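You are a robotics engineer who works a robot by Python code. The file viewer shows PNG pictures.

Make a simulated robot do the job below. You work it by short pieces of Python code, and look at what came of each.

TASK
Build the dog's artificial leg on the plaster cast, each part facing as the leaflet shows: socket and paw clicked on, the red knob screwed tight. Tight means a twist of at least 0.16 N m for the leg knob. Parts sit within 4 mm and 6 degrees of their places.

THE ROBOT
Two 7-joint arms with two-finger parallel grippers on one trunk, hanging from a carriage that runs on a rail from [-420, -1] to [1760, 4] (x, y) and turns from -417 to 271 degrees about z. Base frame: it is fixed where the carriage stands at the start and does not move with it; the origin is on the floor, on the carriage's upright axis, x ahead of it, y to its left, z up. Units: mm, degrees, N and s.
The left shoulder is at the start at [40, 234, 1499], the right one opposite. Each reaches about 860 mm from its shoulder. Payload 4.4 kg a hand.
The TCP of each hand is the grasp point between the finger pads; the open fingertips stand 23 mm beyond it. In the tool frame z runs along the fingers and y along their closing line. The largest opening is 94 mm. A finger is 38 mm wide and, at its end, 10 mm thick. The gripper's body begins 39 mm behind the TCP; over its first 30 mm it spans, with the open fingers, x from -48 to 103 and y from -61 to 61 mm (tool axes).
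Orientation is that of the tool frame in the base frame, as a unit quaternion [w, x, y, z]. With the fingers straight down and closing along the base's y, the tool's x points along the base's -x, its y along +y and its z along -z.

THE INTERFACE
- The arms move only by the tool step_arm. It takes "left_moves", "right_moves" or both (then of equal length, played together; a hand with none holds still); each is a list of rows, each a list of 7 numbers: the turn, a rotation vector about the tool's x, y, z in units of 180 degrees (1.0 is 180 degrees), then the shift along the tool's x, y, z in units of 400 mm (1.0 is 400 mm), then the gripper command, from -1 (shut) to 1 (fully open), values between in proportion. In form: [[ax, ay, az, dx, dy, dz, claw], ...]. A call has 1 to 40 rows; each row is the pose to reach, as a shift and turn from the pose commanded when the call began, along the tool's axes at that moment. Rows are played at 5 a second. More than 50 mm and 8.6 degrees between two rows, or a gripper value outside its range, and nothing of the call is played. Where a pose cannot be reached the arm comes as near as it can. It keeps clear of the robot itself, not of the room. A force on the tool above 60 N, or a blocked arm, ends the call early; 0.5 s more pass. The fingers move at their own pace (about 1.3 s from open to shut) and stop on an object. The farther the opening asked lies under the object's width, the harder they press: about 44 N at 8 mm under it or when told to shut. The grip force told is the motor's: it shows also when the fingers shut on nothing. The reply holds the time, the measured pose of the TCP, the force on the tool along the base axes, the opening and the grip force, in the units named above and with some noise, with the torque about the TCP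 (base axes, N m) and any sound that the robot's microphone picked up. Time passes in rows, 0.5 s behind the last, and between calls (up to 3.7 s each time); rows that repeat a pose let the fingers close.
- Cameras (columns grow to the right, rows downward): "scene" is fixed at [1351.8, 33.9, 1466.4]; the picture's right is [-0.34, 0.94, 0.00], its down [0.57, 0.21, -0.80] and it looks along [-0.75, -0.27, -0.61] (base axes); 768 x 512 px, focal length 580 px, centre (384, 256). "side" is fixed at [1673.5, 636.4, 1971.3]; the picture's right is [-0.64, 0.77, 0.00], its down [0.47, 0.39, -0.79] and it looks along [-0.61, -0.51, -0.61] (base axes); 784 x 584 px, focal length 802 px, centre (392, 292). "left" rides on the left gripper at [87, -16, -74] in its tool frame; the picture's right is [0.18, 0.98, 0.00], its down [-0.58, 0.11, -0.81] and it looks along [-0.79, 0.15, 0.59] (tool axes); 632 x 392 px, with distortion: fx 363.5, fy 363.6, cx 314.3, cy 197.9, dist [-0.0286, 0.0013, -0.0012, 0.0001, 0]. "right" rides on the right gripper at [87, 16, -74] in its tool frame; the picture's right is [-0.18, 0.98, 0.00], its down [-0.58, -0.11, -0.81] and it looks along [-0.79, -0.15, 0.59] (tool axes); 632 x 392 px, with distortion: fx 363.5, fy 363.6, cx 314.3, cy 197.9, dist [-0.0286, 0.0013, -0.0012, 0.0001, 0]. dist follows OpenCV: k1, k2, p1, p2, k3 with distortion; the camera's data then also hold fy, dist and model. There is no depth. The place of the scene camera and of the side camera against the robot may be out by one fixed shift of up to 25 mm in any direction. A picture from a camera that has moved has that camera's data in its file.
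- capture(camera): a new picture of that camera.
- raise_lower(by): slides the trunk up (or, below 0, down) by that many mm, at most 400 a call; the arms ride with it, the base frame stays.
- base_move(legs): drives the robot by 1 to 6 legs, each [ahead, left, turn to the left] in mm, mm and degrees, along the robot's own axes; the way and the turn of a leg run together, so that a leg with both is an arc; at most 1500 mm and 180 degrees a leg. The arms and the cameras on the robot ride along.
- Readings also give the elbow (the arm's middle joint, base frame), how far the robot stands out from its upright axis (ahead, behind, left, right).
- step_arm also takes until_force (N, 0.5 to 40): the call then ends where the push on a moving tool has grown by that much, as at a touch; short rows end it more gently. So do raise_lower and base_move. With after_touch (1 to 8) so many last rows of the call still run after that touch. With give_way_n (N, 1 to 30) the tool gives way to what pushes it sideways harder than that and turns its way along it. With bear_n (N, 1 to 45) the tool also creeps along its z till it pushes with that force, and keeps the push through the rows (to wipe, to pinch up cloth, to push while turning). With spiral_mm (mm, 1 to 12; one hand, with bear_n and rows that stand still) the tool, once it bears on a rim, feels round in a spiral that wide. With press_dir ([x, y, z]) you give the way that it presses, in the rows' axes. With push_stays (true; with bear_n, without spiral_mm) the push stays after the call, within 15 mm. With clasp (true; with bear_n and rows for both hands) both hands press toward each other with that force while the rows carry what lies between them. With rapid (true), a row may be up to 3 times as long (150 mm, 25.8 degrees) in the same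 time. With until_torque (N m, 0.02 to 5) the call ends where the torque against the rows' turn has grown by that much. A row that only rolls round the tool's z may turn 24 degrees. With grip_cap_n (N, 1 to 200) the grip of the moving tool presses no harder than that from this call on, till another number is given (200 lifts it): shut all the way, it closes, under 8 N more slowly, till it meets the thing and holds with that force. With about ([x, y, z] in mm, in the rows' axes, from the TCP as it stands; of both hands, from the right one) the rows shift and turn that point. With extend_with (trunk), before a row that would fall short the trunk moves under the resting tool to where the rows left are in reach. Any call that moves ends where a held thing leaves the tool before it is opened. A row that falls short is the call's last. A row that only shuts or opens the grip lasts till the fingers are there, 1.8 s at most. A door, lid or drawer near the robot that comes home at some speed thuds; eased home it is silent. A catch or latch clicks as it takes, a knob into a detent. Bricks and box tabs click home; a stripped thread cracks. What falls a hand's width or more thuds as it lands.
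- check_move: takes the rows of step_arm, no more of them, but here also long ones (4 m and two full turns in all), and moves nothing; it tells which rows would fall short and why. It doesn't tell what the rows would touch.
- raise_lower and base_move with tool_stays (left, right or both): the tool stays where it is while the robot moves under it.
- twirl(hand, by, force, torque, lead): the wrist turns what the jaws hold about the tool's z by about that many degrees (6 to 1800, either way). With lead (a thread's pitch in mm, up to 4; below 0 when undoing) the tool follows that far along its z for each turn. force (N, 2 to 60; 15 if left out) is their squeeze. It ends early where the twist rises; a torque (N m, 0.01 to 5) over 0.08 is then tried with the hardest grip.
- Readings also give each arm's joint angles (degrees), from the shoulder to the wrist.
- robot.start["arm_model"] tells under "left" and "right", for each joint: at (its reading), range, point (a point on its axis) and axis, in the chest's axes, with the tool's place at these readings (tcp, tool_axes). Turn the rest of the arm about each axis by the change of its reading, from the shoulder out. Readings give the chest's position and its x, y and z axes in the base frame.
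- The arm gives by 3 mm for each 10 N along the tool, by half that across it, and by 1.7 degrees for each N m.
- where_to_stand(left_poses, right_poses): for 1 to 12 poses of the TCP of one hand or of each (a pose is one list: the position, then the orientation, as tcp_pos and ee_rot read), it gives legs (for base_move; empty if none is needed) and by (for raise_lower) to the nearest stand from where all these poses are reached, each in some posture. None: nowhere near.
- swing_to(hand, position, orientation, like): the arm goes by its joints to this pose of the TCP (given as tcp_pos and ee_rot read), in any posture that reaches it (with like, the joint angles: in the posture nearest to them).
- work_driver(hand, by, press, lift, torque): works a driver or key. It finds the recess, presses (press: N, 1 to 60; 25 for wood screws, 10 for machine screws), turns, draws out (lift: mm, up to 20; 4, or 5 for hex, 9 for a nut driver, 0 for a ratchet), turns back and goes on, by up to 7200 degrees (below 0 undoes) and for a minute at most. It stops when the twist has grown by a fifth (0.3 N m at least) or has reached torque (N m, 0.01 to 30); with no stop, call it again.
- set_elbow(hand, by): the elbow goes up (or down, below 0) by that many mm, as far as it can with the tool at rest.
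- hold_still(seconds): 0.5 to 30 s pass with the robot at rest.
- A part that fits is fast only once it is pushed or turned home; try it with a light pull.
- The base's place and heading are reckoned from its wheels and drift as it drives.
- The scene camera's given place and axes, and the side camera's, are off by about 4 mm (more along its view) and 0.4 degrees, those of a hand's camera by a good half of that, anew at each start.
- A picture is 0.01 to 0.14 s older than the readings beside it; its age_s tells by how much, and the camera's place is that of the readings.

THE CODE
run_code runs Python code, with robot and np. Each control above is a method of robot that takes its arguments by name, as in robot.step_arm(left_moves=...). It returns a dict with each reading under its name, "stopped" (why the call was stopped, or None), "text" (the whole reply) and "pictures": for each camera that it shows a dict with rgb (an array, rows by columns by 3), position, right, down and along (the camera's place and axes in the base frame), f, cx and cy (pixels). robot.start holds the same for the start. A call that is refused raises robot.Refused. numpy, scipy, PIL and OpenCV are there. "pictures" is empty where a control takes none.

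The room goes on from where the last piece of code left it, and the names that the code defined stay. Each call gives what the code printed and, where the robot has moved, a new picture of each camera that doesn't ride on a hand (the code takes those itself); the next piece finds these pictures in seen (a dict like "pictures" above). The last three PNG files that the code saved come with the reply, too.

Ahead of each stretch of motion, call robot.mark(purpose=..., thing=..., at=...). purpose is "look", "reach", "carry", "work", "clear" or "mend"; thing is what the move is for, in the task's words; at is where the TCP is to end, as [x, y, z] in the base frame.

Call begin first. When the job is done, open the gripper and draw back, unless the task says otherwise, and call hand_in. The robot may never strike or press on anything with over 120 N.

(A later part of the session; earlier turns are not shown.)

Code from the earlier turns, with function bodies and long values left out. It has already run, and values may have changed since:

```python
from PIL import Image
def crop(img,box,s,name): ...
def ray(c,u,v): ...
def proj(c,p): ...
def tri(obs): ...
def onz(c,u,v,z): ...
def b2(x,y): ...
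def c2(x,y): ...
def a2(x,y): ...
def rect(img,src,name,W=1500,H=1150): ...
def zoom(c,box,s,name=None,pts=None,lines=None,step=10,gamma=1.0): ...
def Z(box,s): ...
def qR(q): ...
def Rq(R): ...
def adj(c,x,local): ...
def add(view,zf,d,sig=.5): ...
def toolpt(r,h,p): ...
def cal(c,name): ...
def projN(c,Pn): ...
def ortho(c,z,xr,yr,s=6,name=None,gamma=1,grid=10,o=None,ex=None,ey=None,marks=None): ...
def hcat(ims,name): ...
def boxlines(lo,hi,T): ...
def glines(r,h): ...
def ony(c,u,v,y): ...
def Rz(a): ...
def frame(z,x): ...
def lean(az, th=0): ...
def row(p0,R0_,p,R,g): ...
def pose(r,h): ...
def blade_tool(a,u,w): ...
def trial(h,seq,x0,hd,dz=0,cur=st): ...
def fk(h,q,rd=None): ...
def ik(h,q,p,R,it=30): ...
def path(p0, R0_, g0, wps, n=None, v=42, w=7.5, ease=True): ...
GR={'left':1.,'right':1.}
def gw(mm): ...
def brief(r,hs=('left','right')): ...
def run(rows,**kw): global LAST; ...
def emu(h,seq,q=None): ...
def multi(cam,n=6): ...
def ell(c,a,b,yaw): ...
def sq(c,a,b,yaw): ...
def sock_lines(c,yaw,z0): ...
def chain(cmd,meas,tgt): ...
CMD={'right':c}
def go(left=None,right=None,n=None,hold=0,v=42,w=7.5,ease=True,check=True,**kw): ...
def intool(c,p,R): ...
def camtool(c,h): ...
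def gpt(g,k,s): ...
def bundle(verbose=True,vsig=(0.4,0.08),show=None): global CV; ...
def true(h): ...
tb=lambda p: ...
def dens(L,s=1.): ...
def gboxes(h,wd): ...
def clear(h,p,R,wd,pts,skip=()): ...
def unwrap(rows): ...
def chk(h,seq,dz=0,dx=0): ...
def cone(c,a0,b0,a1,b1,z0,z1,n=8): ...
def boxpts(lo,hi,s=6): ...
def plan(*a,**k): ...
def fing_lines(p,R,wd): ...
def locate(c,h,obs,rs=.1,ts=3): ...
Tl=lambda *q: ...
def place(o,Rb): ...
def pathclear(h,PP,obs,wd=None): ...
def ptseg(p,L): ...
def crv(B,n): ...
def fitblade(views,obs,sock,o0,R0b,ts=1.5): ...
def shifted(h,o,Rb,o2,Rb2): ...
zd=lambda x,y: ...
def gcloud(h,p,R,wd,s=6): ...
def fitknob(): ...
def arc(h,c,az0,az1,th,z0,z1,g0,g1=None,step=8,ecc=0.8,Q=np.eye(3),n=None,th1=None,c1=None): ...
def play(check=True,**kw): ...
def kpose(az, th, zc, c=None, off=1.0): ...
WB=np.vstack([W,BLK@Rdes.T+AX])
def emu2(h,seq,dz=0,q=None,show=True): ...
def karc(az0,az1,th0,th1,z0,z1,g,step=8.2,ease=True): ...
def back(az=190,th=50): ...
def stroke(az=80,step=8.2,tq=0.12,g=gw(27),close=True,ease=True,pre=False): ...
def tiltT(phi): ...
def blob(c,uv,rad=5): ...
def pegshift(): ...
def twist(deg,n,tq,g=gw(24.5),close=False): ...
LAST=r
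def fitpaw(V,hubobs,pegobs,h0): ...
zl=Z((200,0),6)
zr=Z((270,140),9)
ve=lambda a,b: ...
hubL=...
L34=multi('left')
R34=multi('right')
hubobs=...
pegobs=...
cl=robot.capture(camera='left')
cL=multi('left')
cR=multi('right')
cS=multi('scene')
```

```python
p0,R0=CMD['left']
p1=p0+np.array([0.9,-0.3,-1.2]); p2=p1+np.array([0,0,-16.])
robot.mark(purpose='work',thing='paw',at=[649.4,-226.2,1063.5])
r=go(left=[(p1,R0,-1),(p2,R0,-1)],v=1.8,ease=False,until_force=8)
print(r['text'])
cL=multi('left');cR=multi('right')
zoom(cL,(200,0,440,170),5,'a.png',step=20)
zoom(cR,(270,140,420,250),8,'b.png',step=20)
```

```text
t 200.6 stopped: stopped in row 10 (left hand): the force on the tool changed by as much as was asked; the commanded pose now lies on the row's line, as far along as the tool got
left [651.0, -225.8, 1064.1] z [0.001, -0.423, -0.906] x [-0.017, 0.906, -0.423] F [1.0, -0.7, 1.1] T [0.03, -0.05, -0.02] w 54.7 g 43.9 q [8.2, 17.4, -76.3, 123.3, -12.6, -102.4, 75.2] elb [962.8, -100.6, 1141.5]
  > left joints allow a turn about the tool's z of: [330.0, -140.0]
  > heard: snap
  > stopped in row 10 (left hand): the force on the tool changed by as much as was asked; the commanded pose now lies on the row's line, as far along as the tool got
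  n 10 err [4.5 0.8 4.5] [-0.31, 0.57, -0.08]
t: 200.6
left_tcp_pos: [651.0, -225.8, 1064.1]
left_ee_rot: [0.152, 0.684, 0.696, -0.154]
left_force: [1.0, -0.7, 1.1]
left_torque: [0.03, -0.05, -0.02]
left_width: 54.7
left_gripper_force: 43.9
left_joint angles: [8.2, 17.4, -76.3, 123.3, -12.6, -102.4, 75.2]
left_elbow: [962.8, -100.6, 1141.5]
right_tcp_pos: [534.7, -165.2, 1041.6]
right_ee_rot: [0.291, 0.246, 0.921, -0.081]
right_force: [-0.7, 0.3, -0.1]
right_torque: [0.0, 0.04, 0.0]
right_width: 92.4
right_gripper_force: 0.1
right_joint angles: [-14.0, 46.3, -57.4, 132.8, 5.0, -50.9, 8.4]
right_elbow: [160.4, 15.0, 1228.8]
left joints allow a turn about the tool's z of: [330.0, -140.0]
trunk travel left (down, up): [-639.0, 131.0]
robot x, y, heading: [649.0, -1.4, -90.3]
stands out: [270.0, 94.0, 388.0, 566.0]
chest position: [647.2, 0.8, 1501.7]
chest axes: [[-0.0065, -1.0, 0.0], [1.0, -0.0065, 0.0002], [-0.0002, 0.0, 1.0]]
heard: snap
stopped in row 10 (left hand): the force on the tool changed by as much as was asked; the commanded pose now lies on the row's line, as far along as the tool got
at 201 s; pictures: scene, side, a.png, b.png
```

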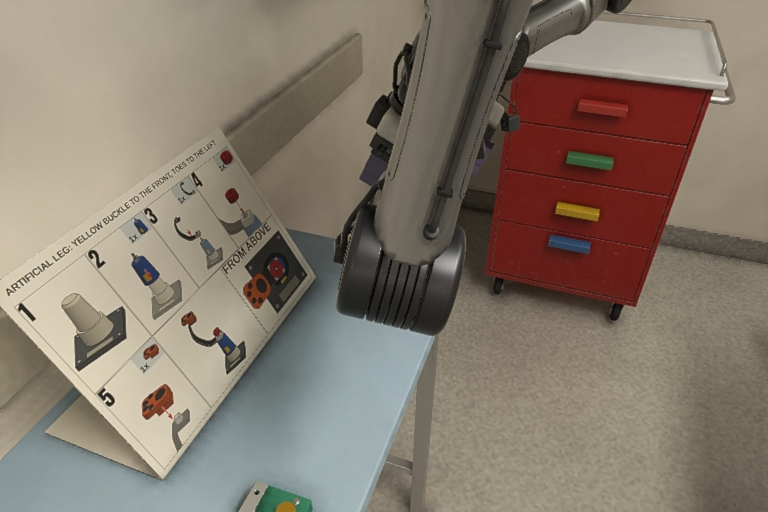

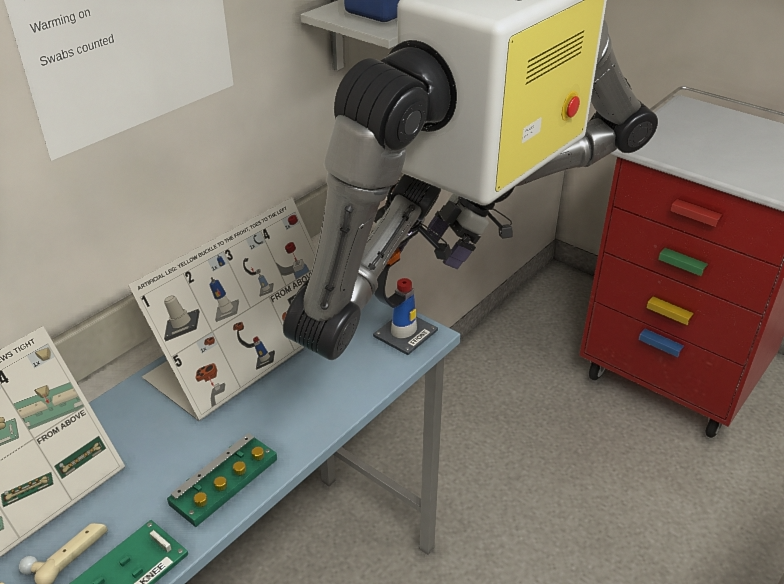

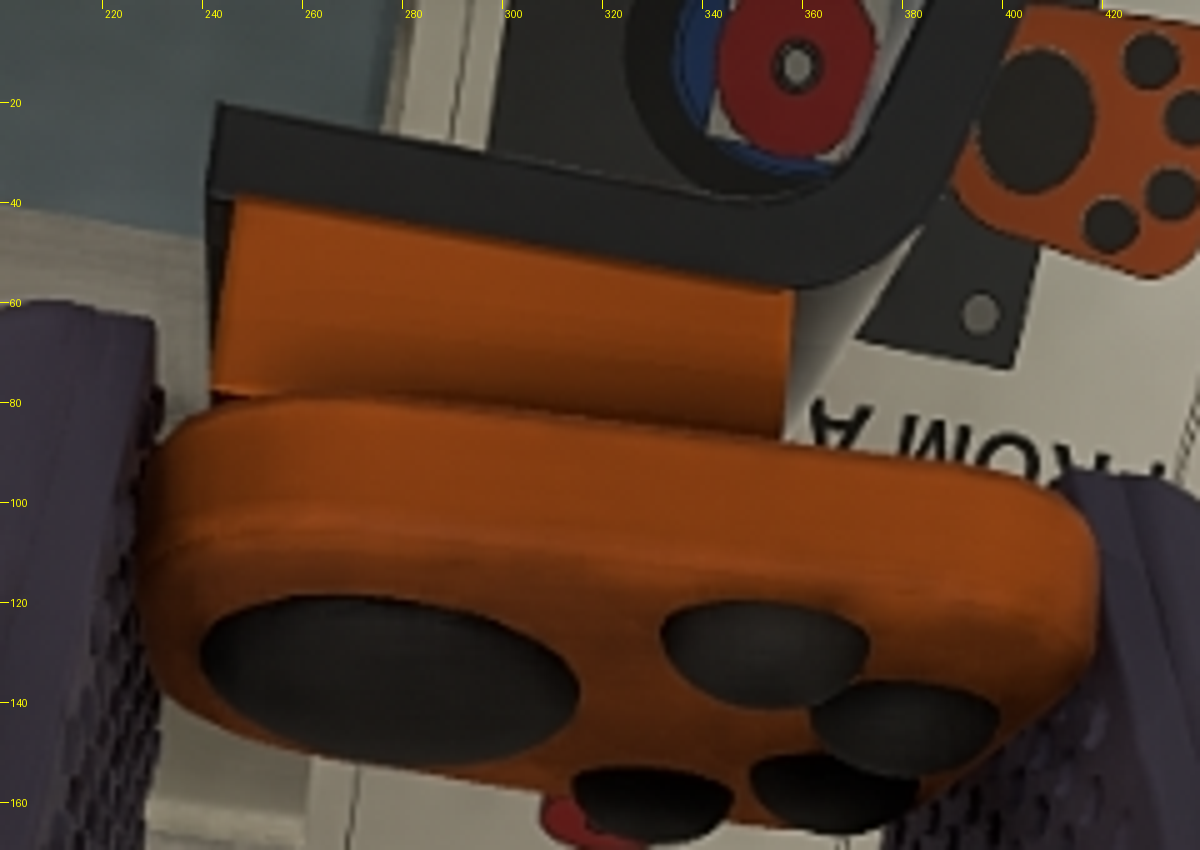

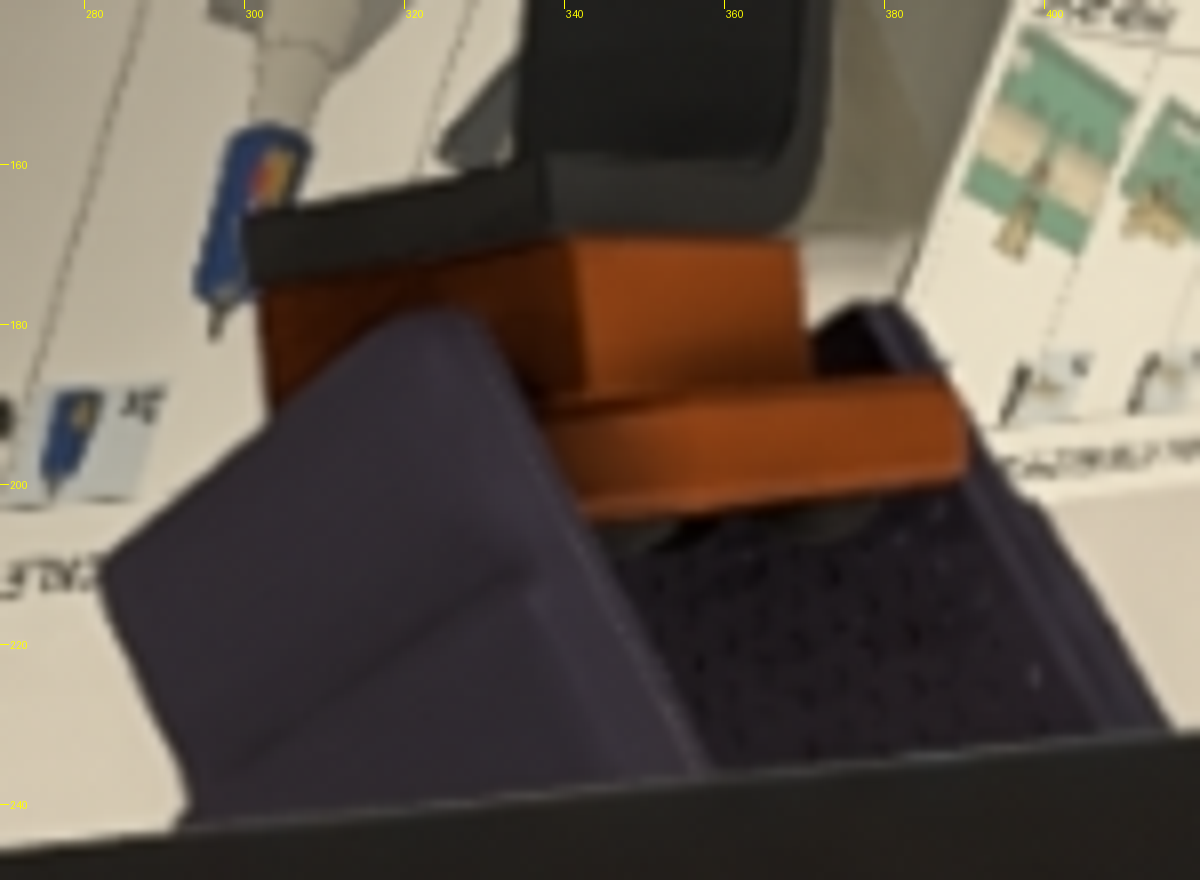

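```python
ps=np.array([p1[0],p1[1],1064.3]); CMD['left']=(ps,R0)
robot.mark(purpose='work',thing='paw',at=[651,-225.8,1065])
r=play(left=[(ps+(0,0,1.5),R0,-1),(ps+(0,0,3.0),R0,-1),(ps+(0,0,3.0),R0,-1),(ps+(0,0,3.0),R0,-1)])
print(r['text'])
cL=multi('left');cR=multi('right')
zoom(cL,(200,0,440,170),5,'a.png',step=20)
zoom(cR,(270,140,420,250),8,'b.png',step=20)
```

```text
t 201.8 stopped: None
left [650.2, -227.5, 1063.8] z [0.007, -0.421, -0.907] x [-0.012, 0.907, -0.421] F [-2.3, 0.2, -9.3] T [0.0, -0.17, -0.01] w 54.7 g 43.7 q [8.4, 17.1, -76.2, 123.2, -12.5, -103.0, 74.8] elb [962.5, -102.7, 1139.6]
  > left_mean force: [-1.5, 0.23, -6.99]
  > right_mean force: [0.12, 0.13, -0.04]
  > left joints allow a turn about the tool's z of: [330.0, -140.0]
t: 201.8
left_tcp_pos: [650.2, -227.5, 1063.8]
left_ee_rot: [0.154, 0.686, 0.695, -0.151]
left_force: [-2.3, 0.2, -9.3]
left_mean force: [-1.5, 0.23, -6.99]
left_torque: [0.0, -0.17, -0.01]
left_width: 54.7
left_gripper_force: 43.7
left_joint angles: [8.4, 17.1, -76.2, 123.2, -12.5, -103.0, 74.8]
left_elbow: [962.5, -102.7, 1139.6]
right_tcp_pos: [534.1, -165.0, 1041.7]
right_ee_rot: [0.291, 0.246, 0.921, -0.081]
right_force: [0.4, 0.2, -0.7]
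right_mean force: [0.12, 0.13, -0.04]
right_torque: [-0.01, 0.02, 0.03]
right_width: 92.4
right_gripper_force: 0.1
right_joint angles: [-14.0, 46.4, -57.4, 132.8, 5.0, -50.9, 8.4]
right_elbow: [160.4, 15.0, 1228.8]
left joints allow a turn about the tool's z of: [330.0, -140.0]
trunk travel left (down, up): [-639.0, 131.0]
robot x, y, heading: [649.0, -1.4, -90.3]
stands out: [270.0, 94.0, 386.0, 566.0]
chest position: [646.9, 1.0, 1501.7]
chest axes: [[-0.0065, -1.0, -0.0002], [1.0, -0.0065, -0.0003], [0.0003, -0.0002, 1.0]]
at 202 s; pictures: scene, side, a.png, b.png
```

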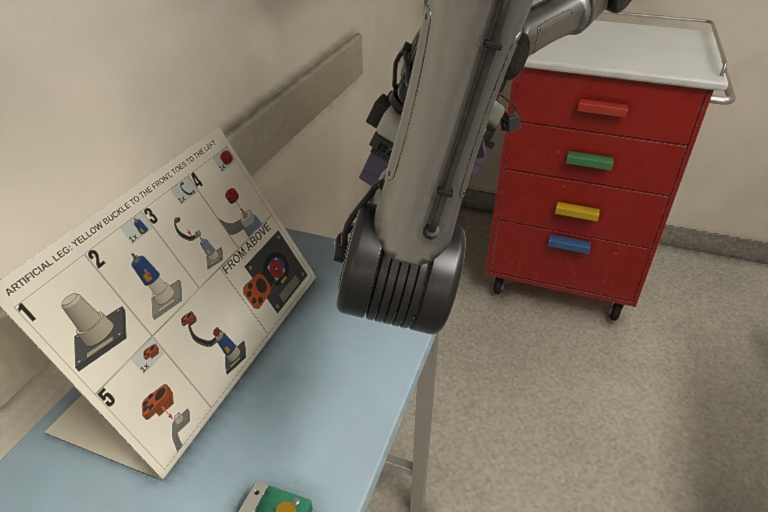

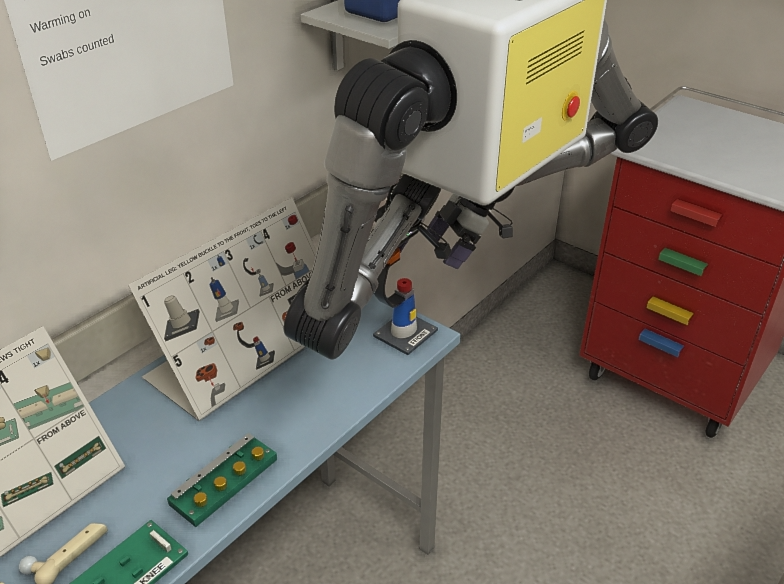

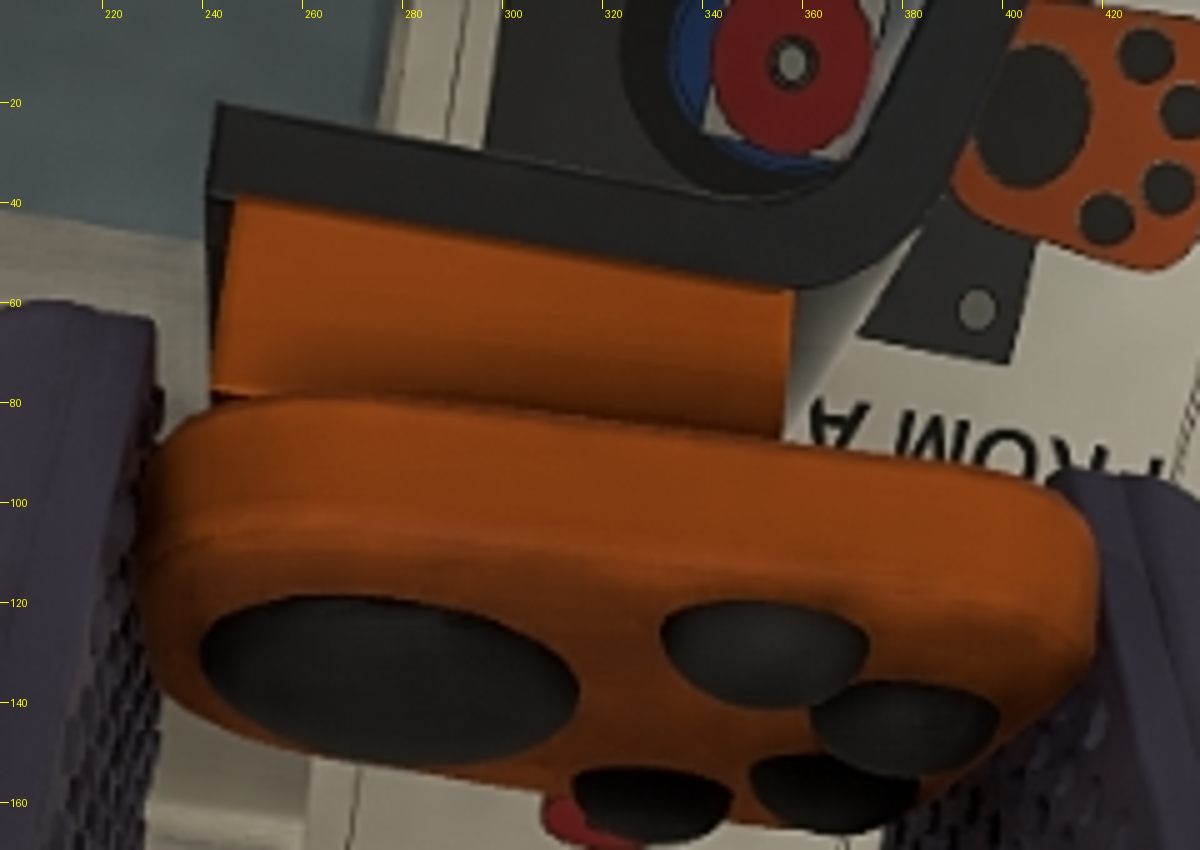

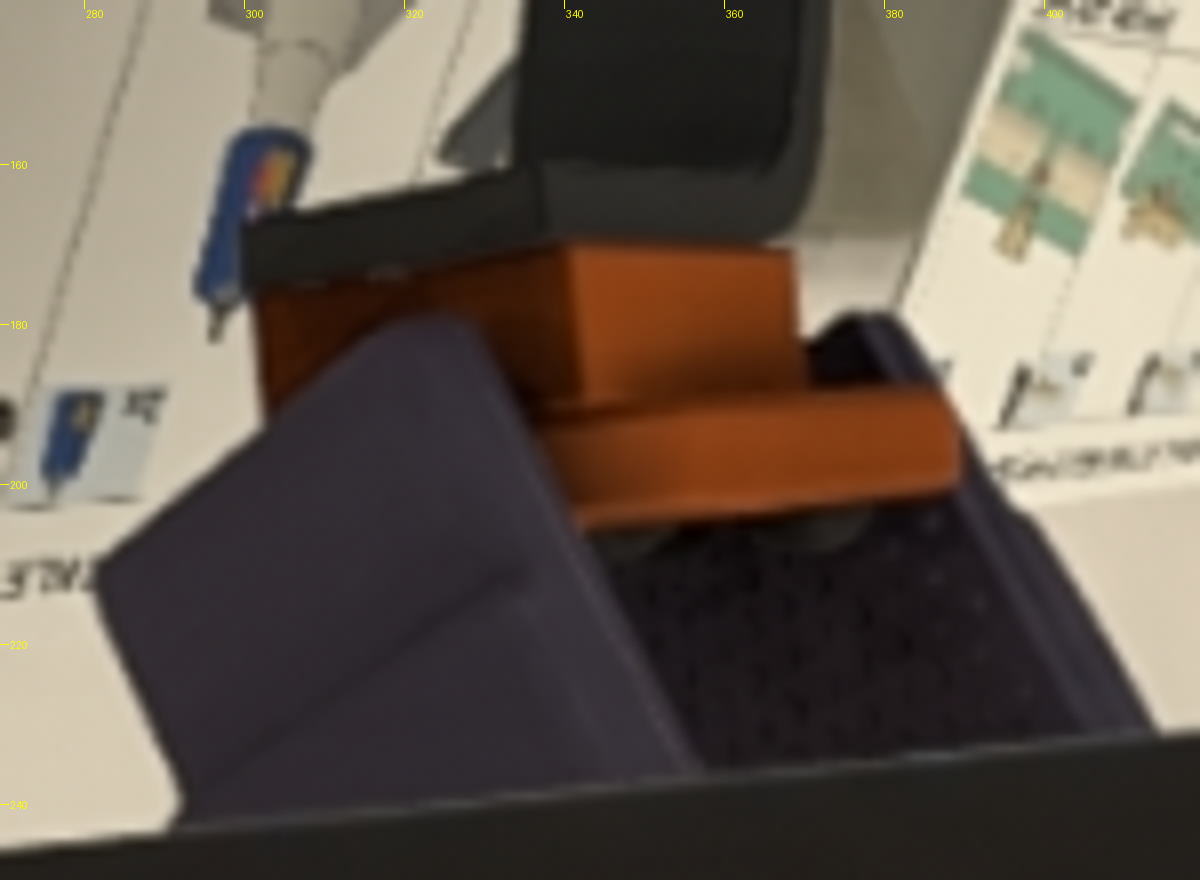

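```python
pa=ps+(0.3,0,0.3)
save=dict(CMD),dict(GR)
CMD['left']=(pa,R0); GR['left']=gw(74)
pr,Rr=CMD['right']
L=[(pa+np.array([0,12,50.]),R0,gw(78)),(np.array([780,-170,1120.]),R0,1.0)]
Rg=[(np.array([455,-125,1050.]),Rr,1.0)]
rows,PP=plan(L,Rg,base=CMD,v=30,w=7.5,ease=True)
print(robot.check_move(**rows)['text'])
for x in PP['left']: print(x[0],round(x[2],2))
CMD.update(save[0]);GR.update(save[1])
```

```text
left hand would fall short: row 8, 9 (row 8: joint 4 at its end (1 is at the shoulder); short by 26.0 mm and 0.0 degrees; the last pose is in reach with the trunk moved by 50.0 mm; with extend_with the robot looks for a place from which the rows are in reach)
[ 646.8 -224.4 1077.8] 0.59
[ 646.8 -219.6 1102.7] 0.63
[ 647.1 -213.1 1115.1] 0.67
[ 654.9 -205.9 1116.9] 0.74
[ 672.6 -198.3 1118.3] 0.8
[ 698.9 -190.1 1119.2] 0.86
[ 732.3 -181.3 1119.8] 0.92
[ 763.3 -173.9 1120. ] 0.97
[ 780. -170. 1120.] 1.0
at 202 s; pictures: scene, side
```

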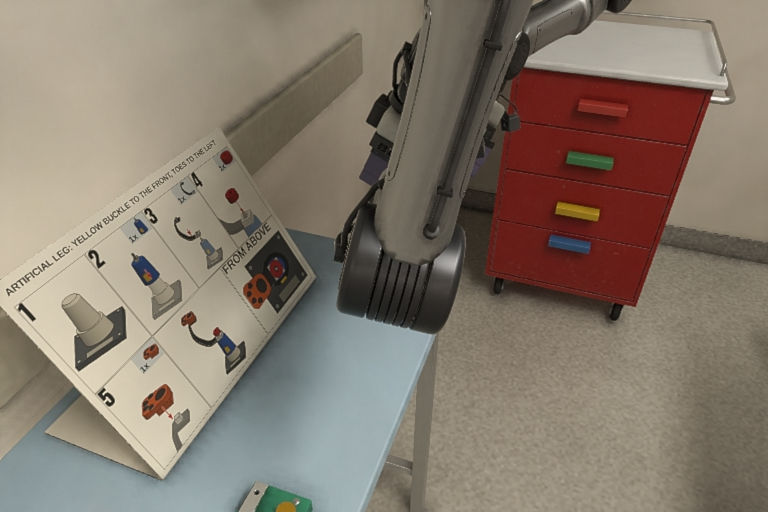

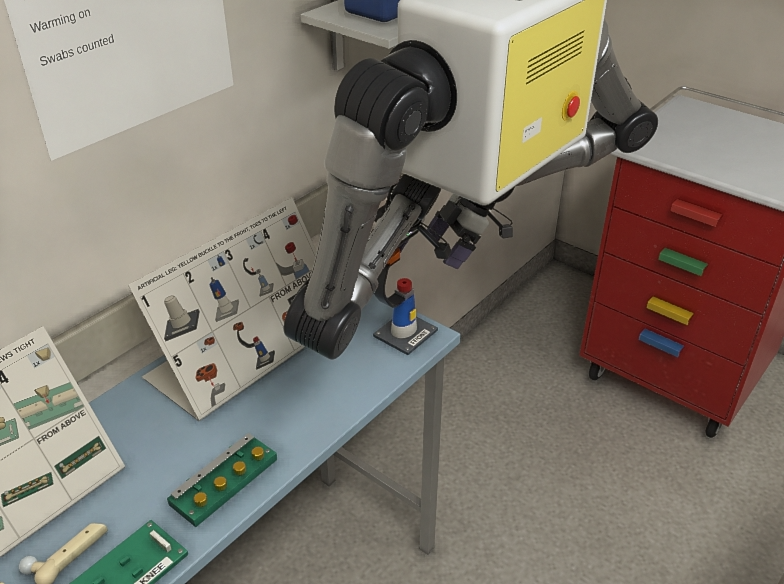

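```python
pl,Rl=pose(LAST,'left'); pr,Rr=pose(LAST,'right')
cR_=clear('left',pl,Rl,90,gcloud('right',pr,Rr,93)); cB_=clear('left',pl,Rl,90,WB)
print(cR_,cB_)
if cR_[0]>12 and cB_[0]>4:
    robot.mark(purpose='clear',thing='paw',at=[650,-227,1189])
    r=play(left=[(ps+(0.2,0,1.2),R0,-1),(pa,R0,-1),(pa,R0,gw(88))])
    if r and not r['stopped'] and r['left_width']>75:
        r=robot.raise_lower(by=125); LAST=r; print(r['text'])
        CMD['left']=pose(r,'left');CMD['right']=pose(r,'right')
cL=multi('left');cR=multi('right');cS=multi('scene');cD=multi('side')
zoom(cL,(0,0,632,392),2,'a.png',step=50)
zoom(cR,(0,0,632,392),2,'b.png',step=50)
zoom(cD,(350,220,470,370),7,'c.png',step=20)
```

```text
(43.4, 'cam') (19.3, 'f-')
t 203.1 stopped: None
left [650.7, -226.4, 1063.8] z [-0.004, -0.424, -0.906] x [-0.014, 0.906, -0.424] F [-0.4, 0.9, 0.0] T [-0.02, -0.02, 0.0] w 87.5 g 0.0 q [8.2, 17.5, -76.1, 123.5, -12.6, -102.4, 75.0] elb [967.0, -101.0, 1140.3]
  > left joints allow a turn about the tool's z of: [330.0, -140.0]
t: 205.2
left_tcp_pos: [651.0, -226.6, 1189.1]
left_ee_rot: [0.152, 0.685, 0.695, -0.155]
left_force: [-0.4, 0.6, 0.6]
left_torque: [-0.03, -0.03, 0.03]
left_width: 87.5
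left_gripper_force: 0.0
left_joint angles: [8.2, 17.5, -76.1, 123.4, -12.5, -102.3, 75.0]
left_elbow: [963.4, -101.8, 1263.9]
right_tcp_pos: [534.6, -163.2, 1164.9]
right_ee_rot: [0.291, 0.246, 0.921, -0.081]
right_force: [-0.1, 0.0, 0.9]
right_torque: [0.01, 0.0, 0.02]
right_width: 92.4
right_gripper_force: 0.0
right_joint angles: [-14.0, 46.3, -57.4, 132.7, 5.0, -50.8, 8.4]
right_elbow: [161.2, 15.3, 1352.4]
trunk travel left (down, up): [-764.0, 6.0]
robot x, y, heading: [649.0, -1.4, -90.3]
stands out: [270.0, 94.0, 389.0, 566.0]
chest position: [647.1, 1.9, 1627.5]
chest axes: [[-0.0065, -1.0, 0.0], [1.0, -0.0065, 0.0], [0.0, 0.0, 1.0]]
at 205 s; pictures: scene, side, a.png, b.png, c.png
```

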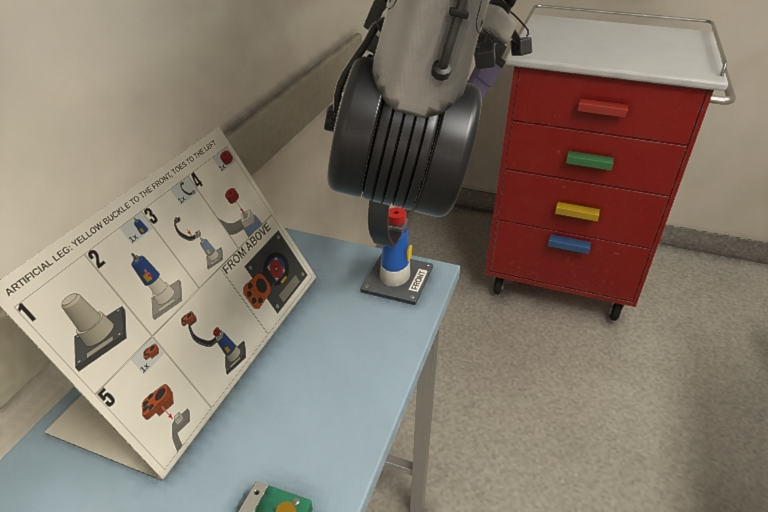

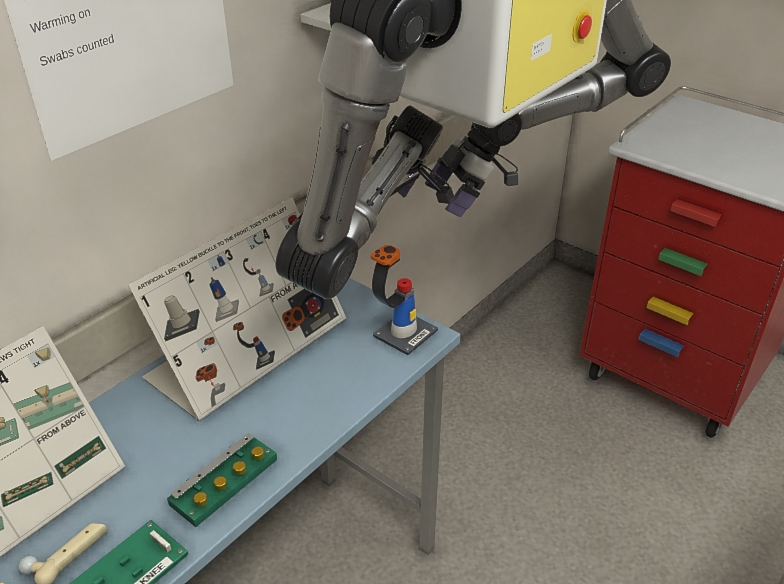

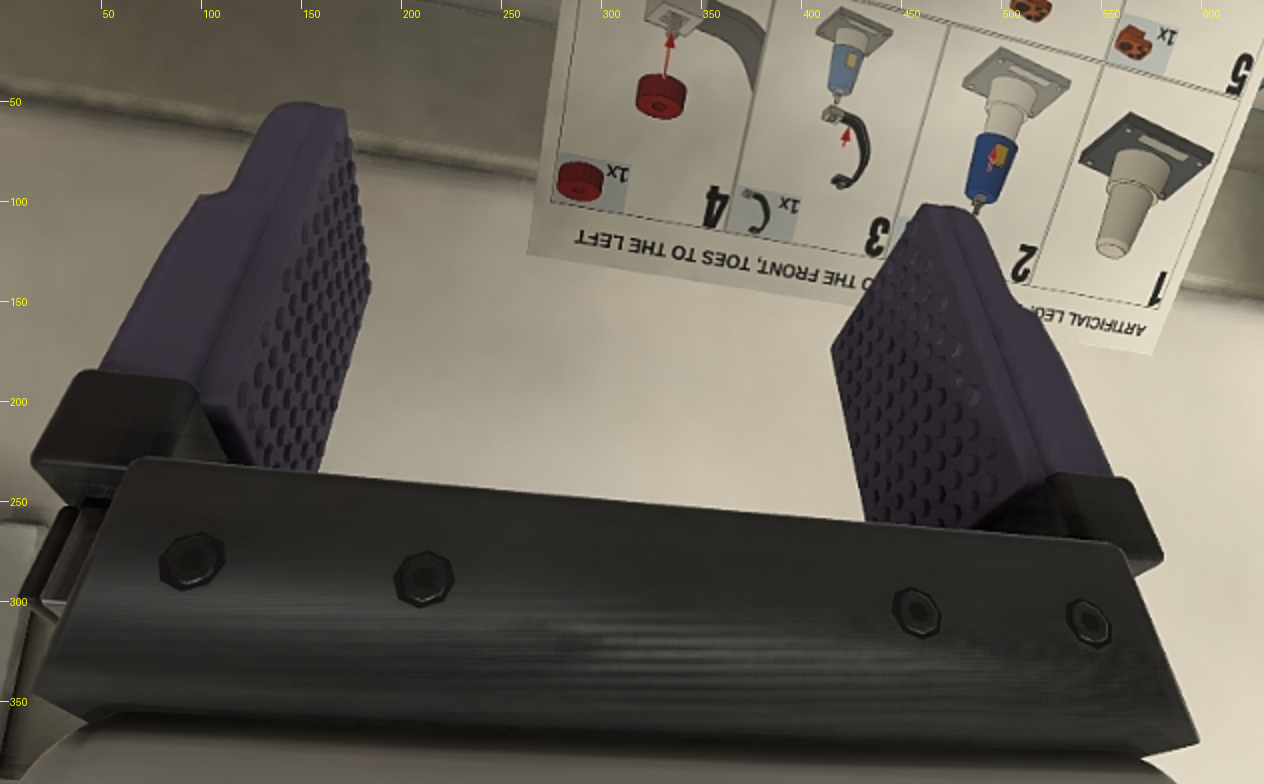

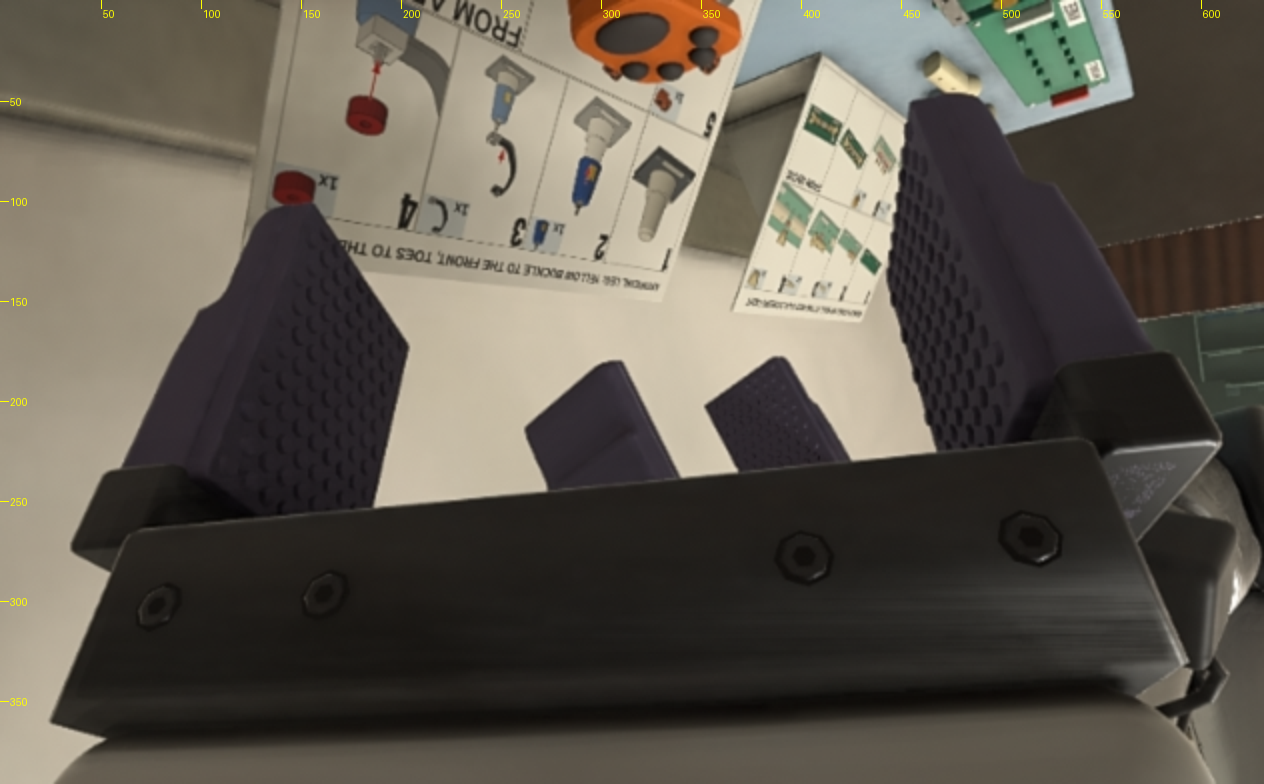

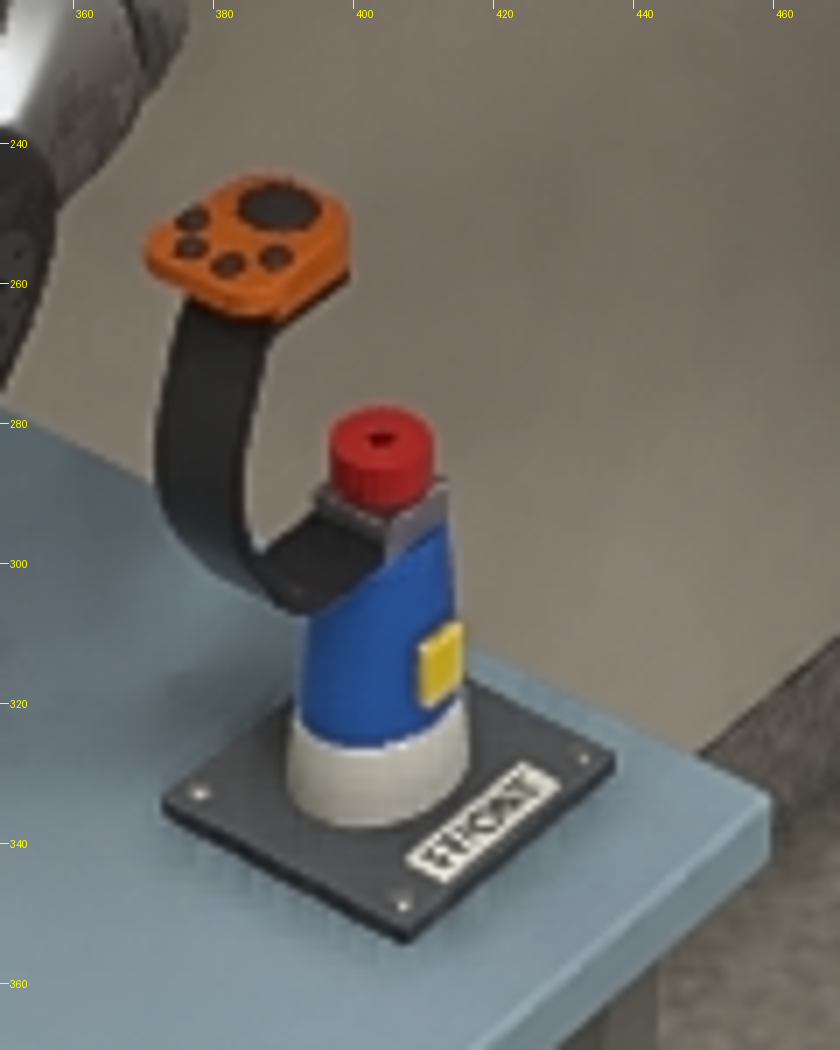

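```python
s0=robot.start['pictures']
Image.fromarray(np.hstack([s0['side']['rgb'],cD['rgb']])).save('a.png')
Image.fromarray(np.hstack([s0['scene']['rgb'],cS['rgb']])).save('b.png')
zoom(cS,(170,190,450,390),5,'c.png',step=50)
```

```text
at 205 s; pictures: a.png, b.png, c.png
```

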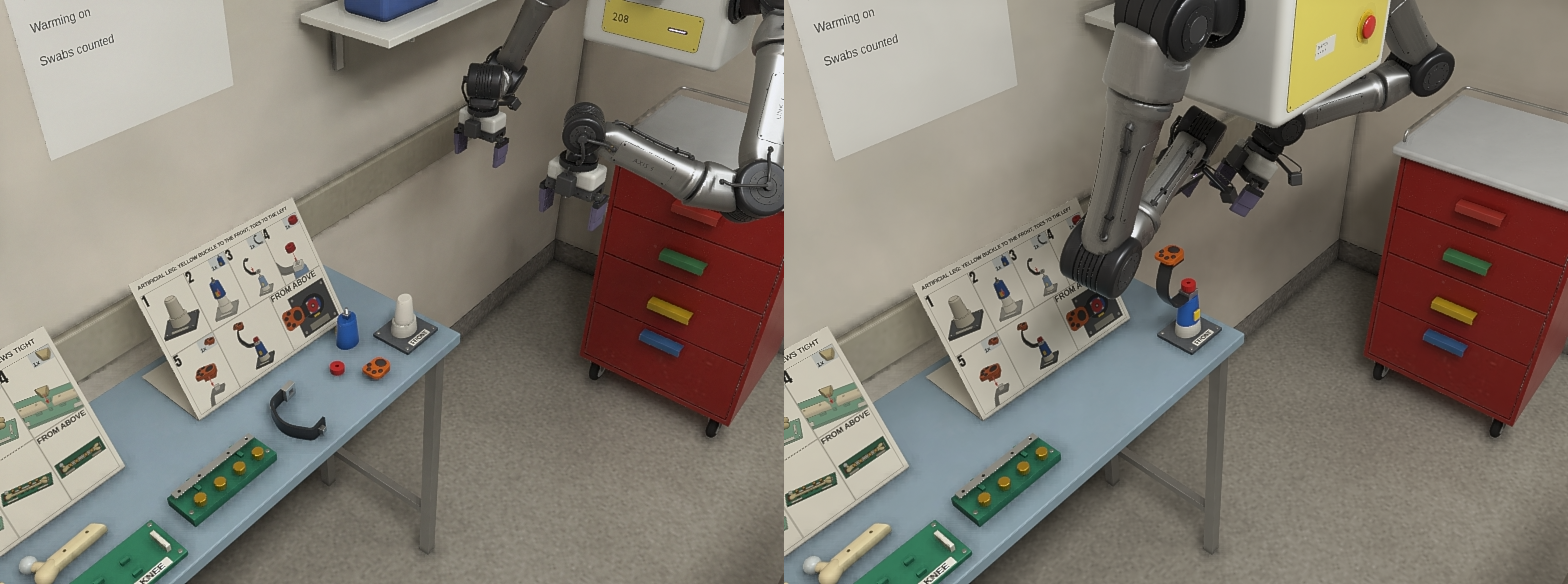

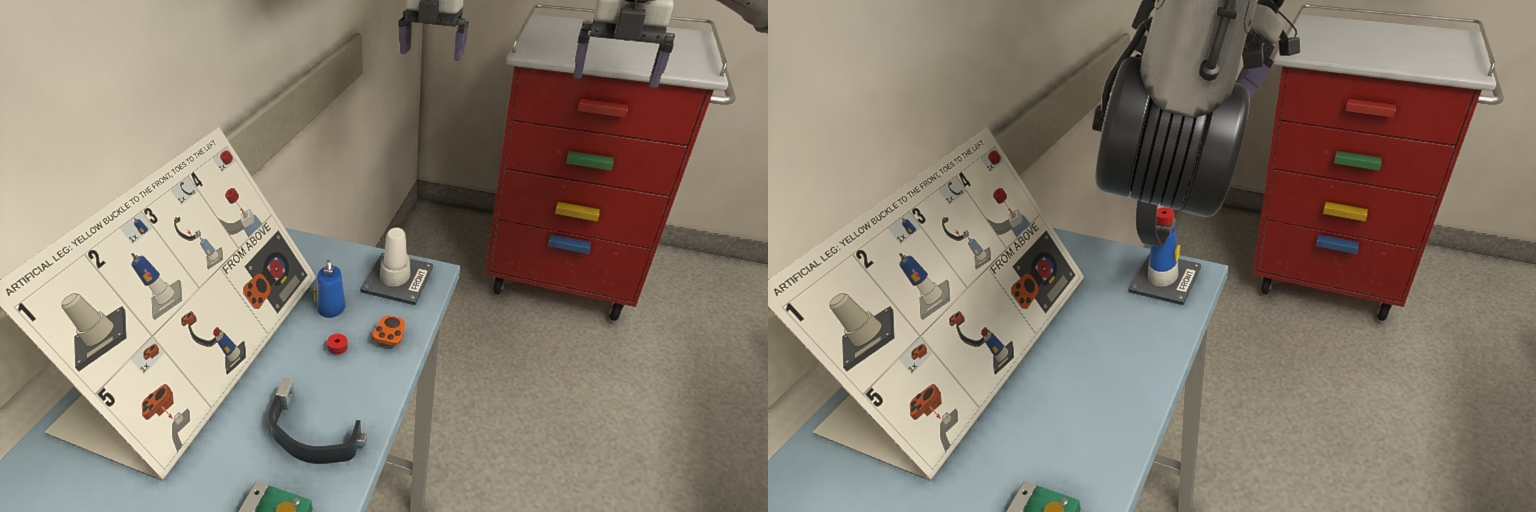

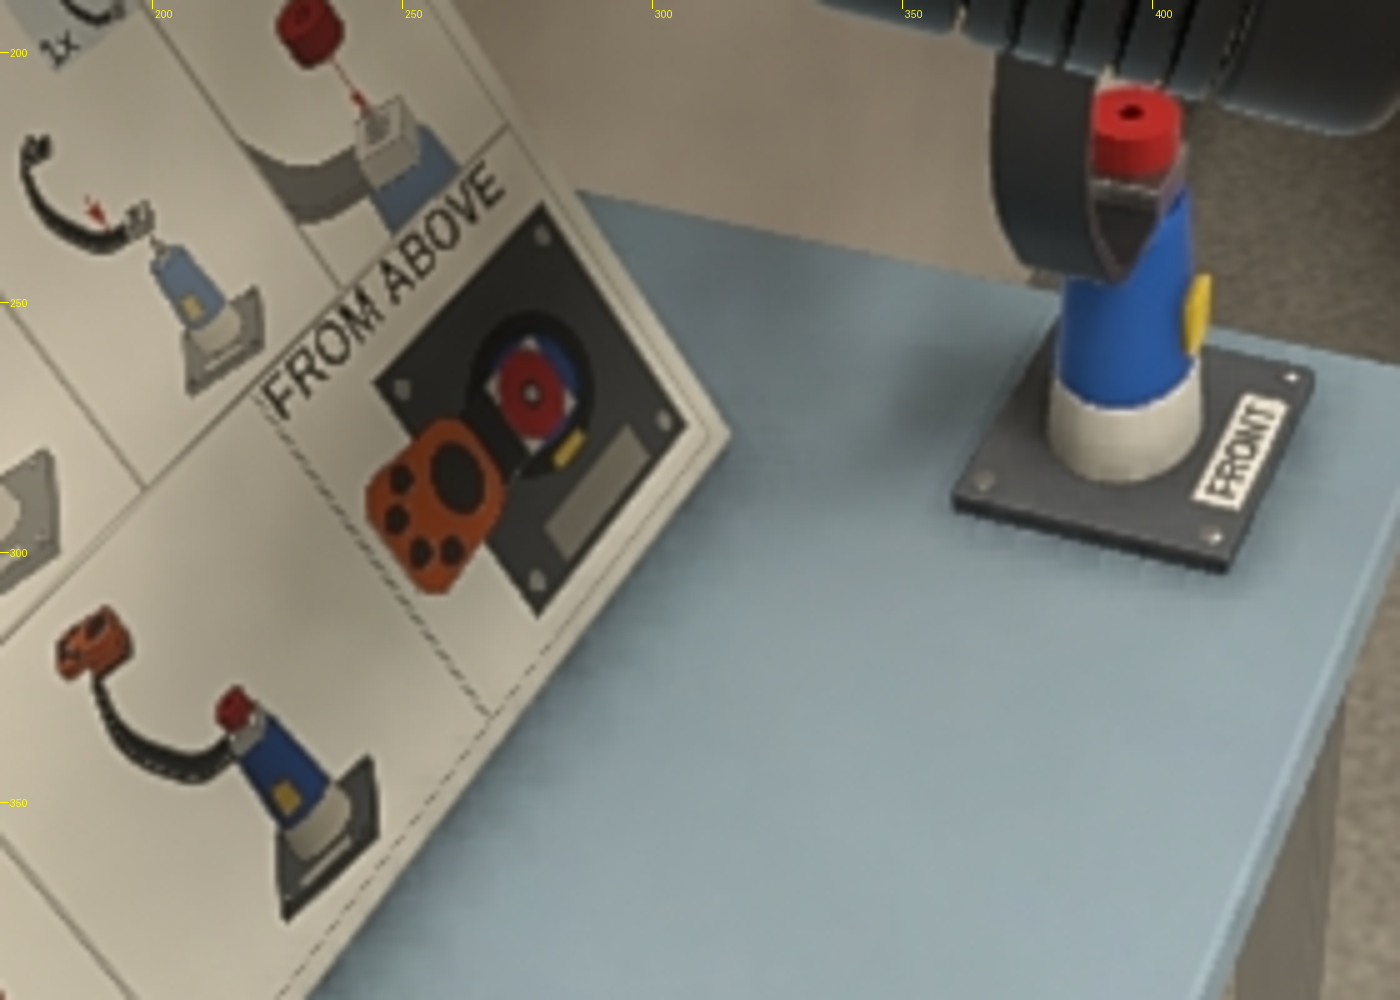

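Request:
hand_in()

```text
Handed in.
```

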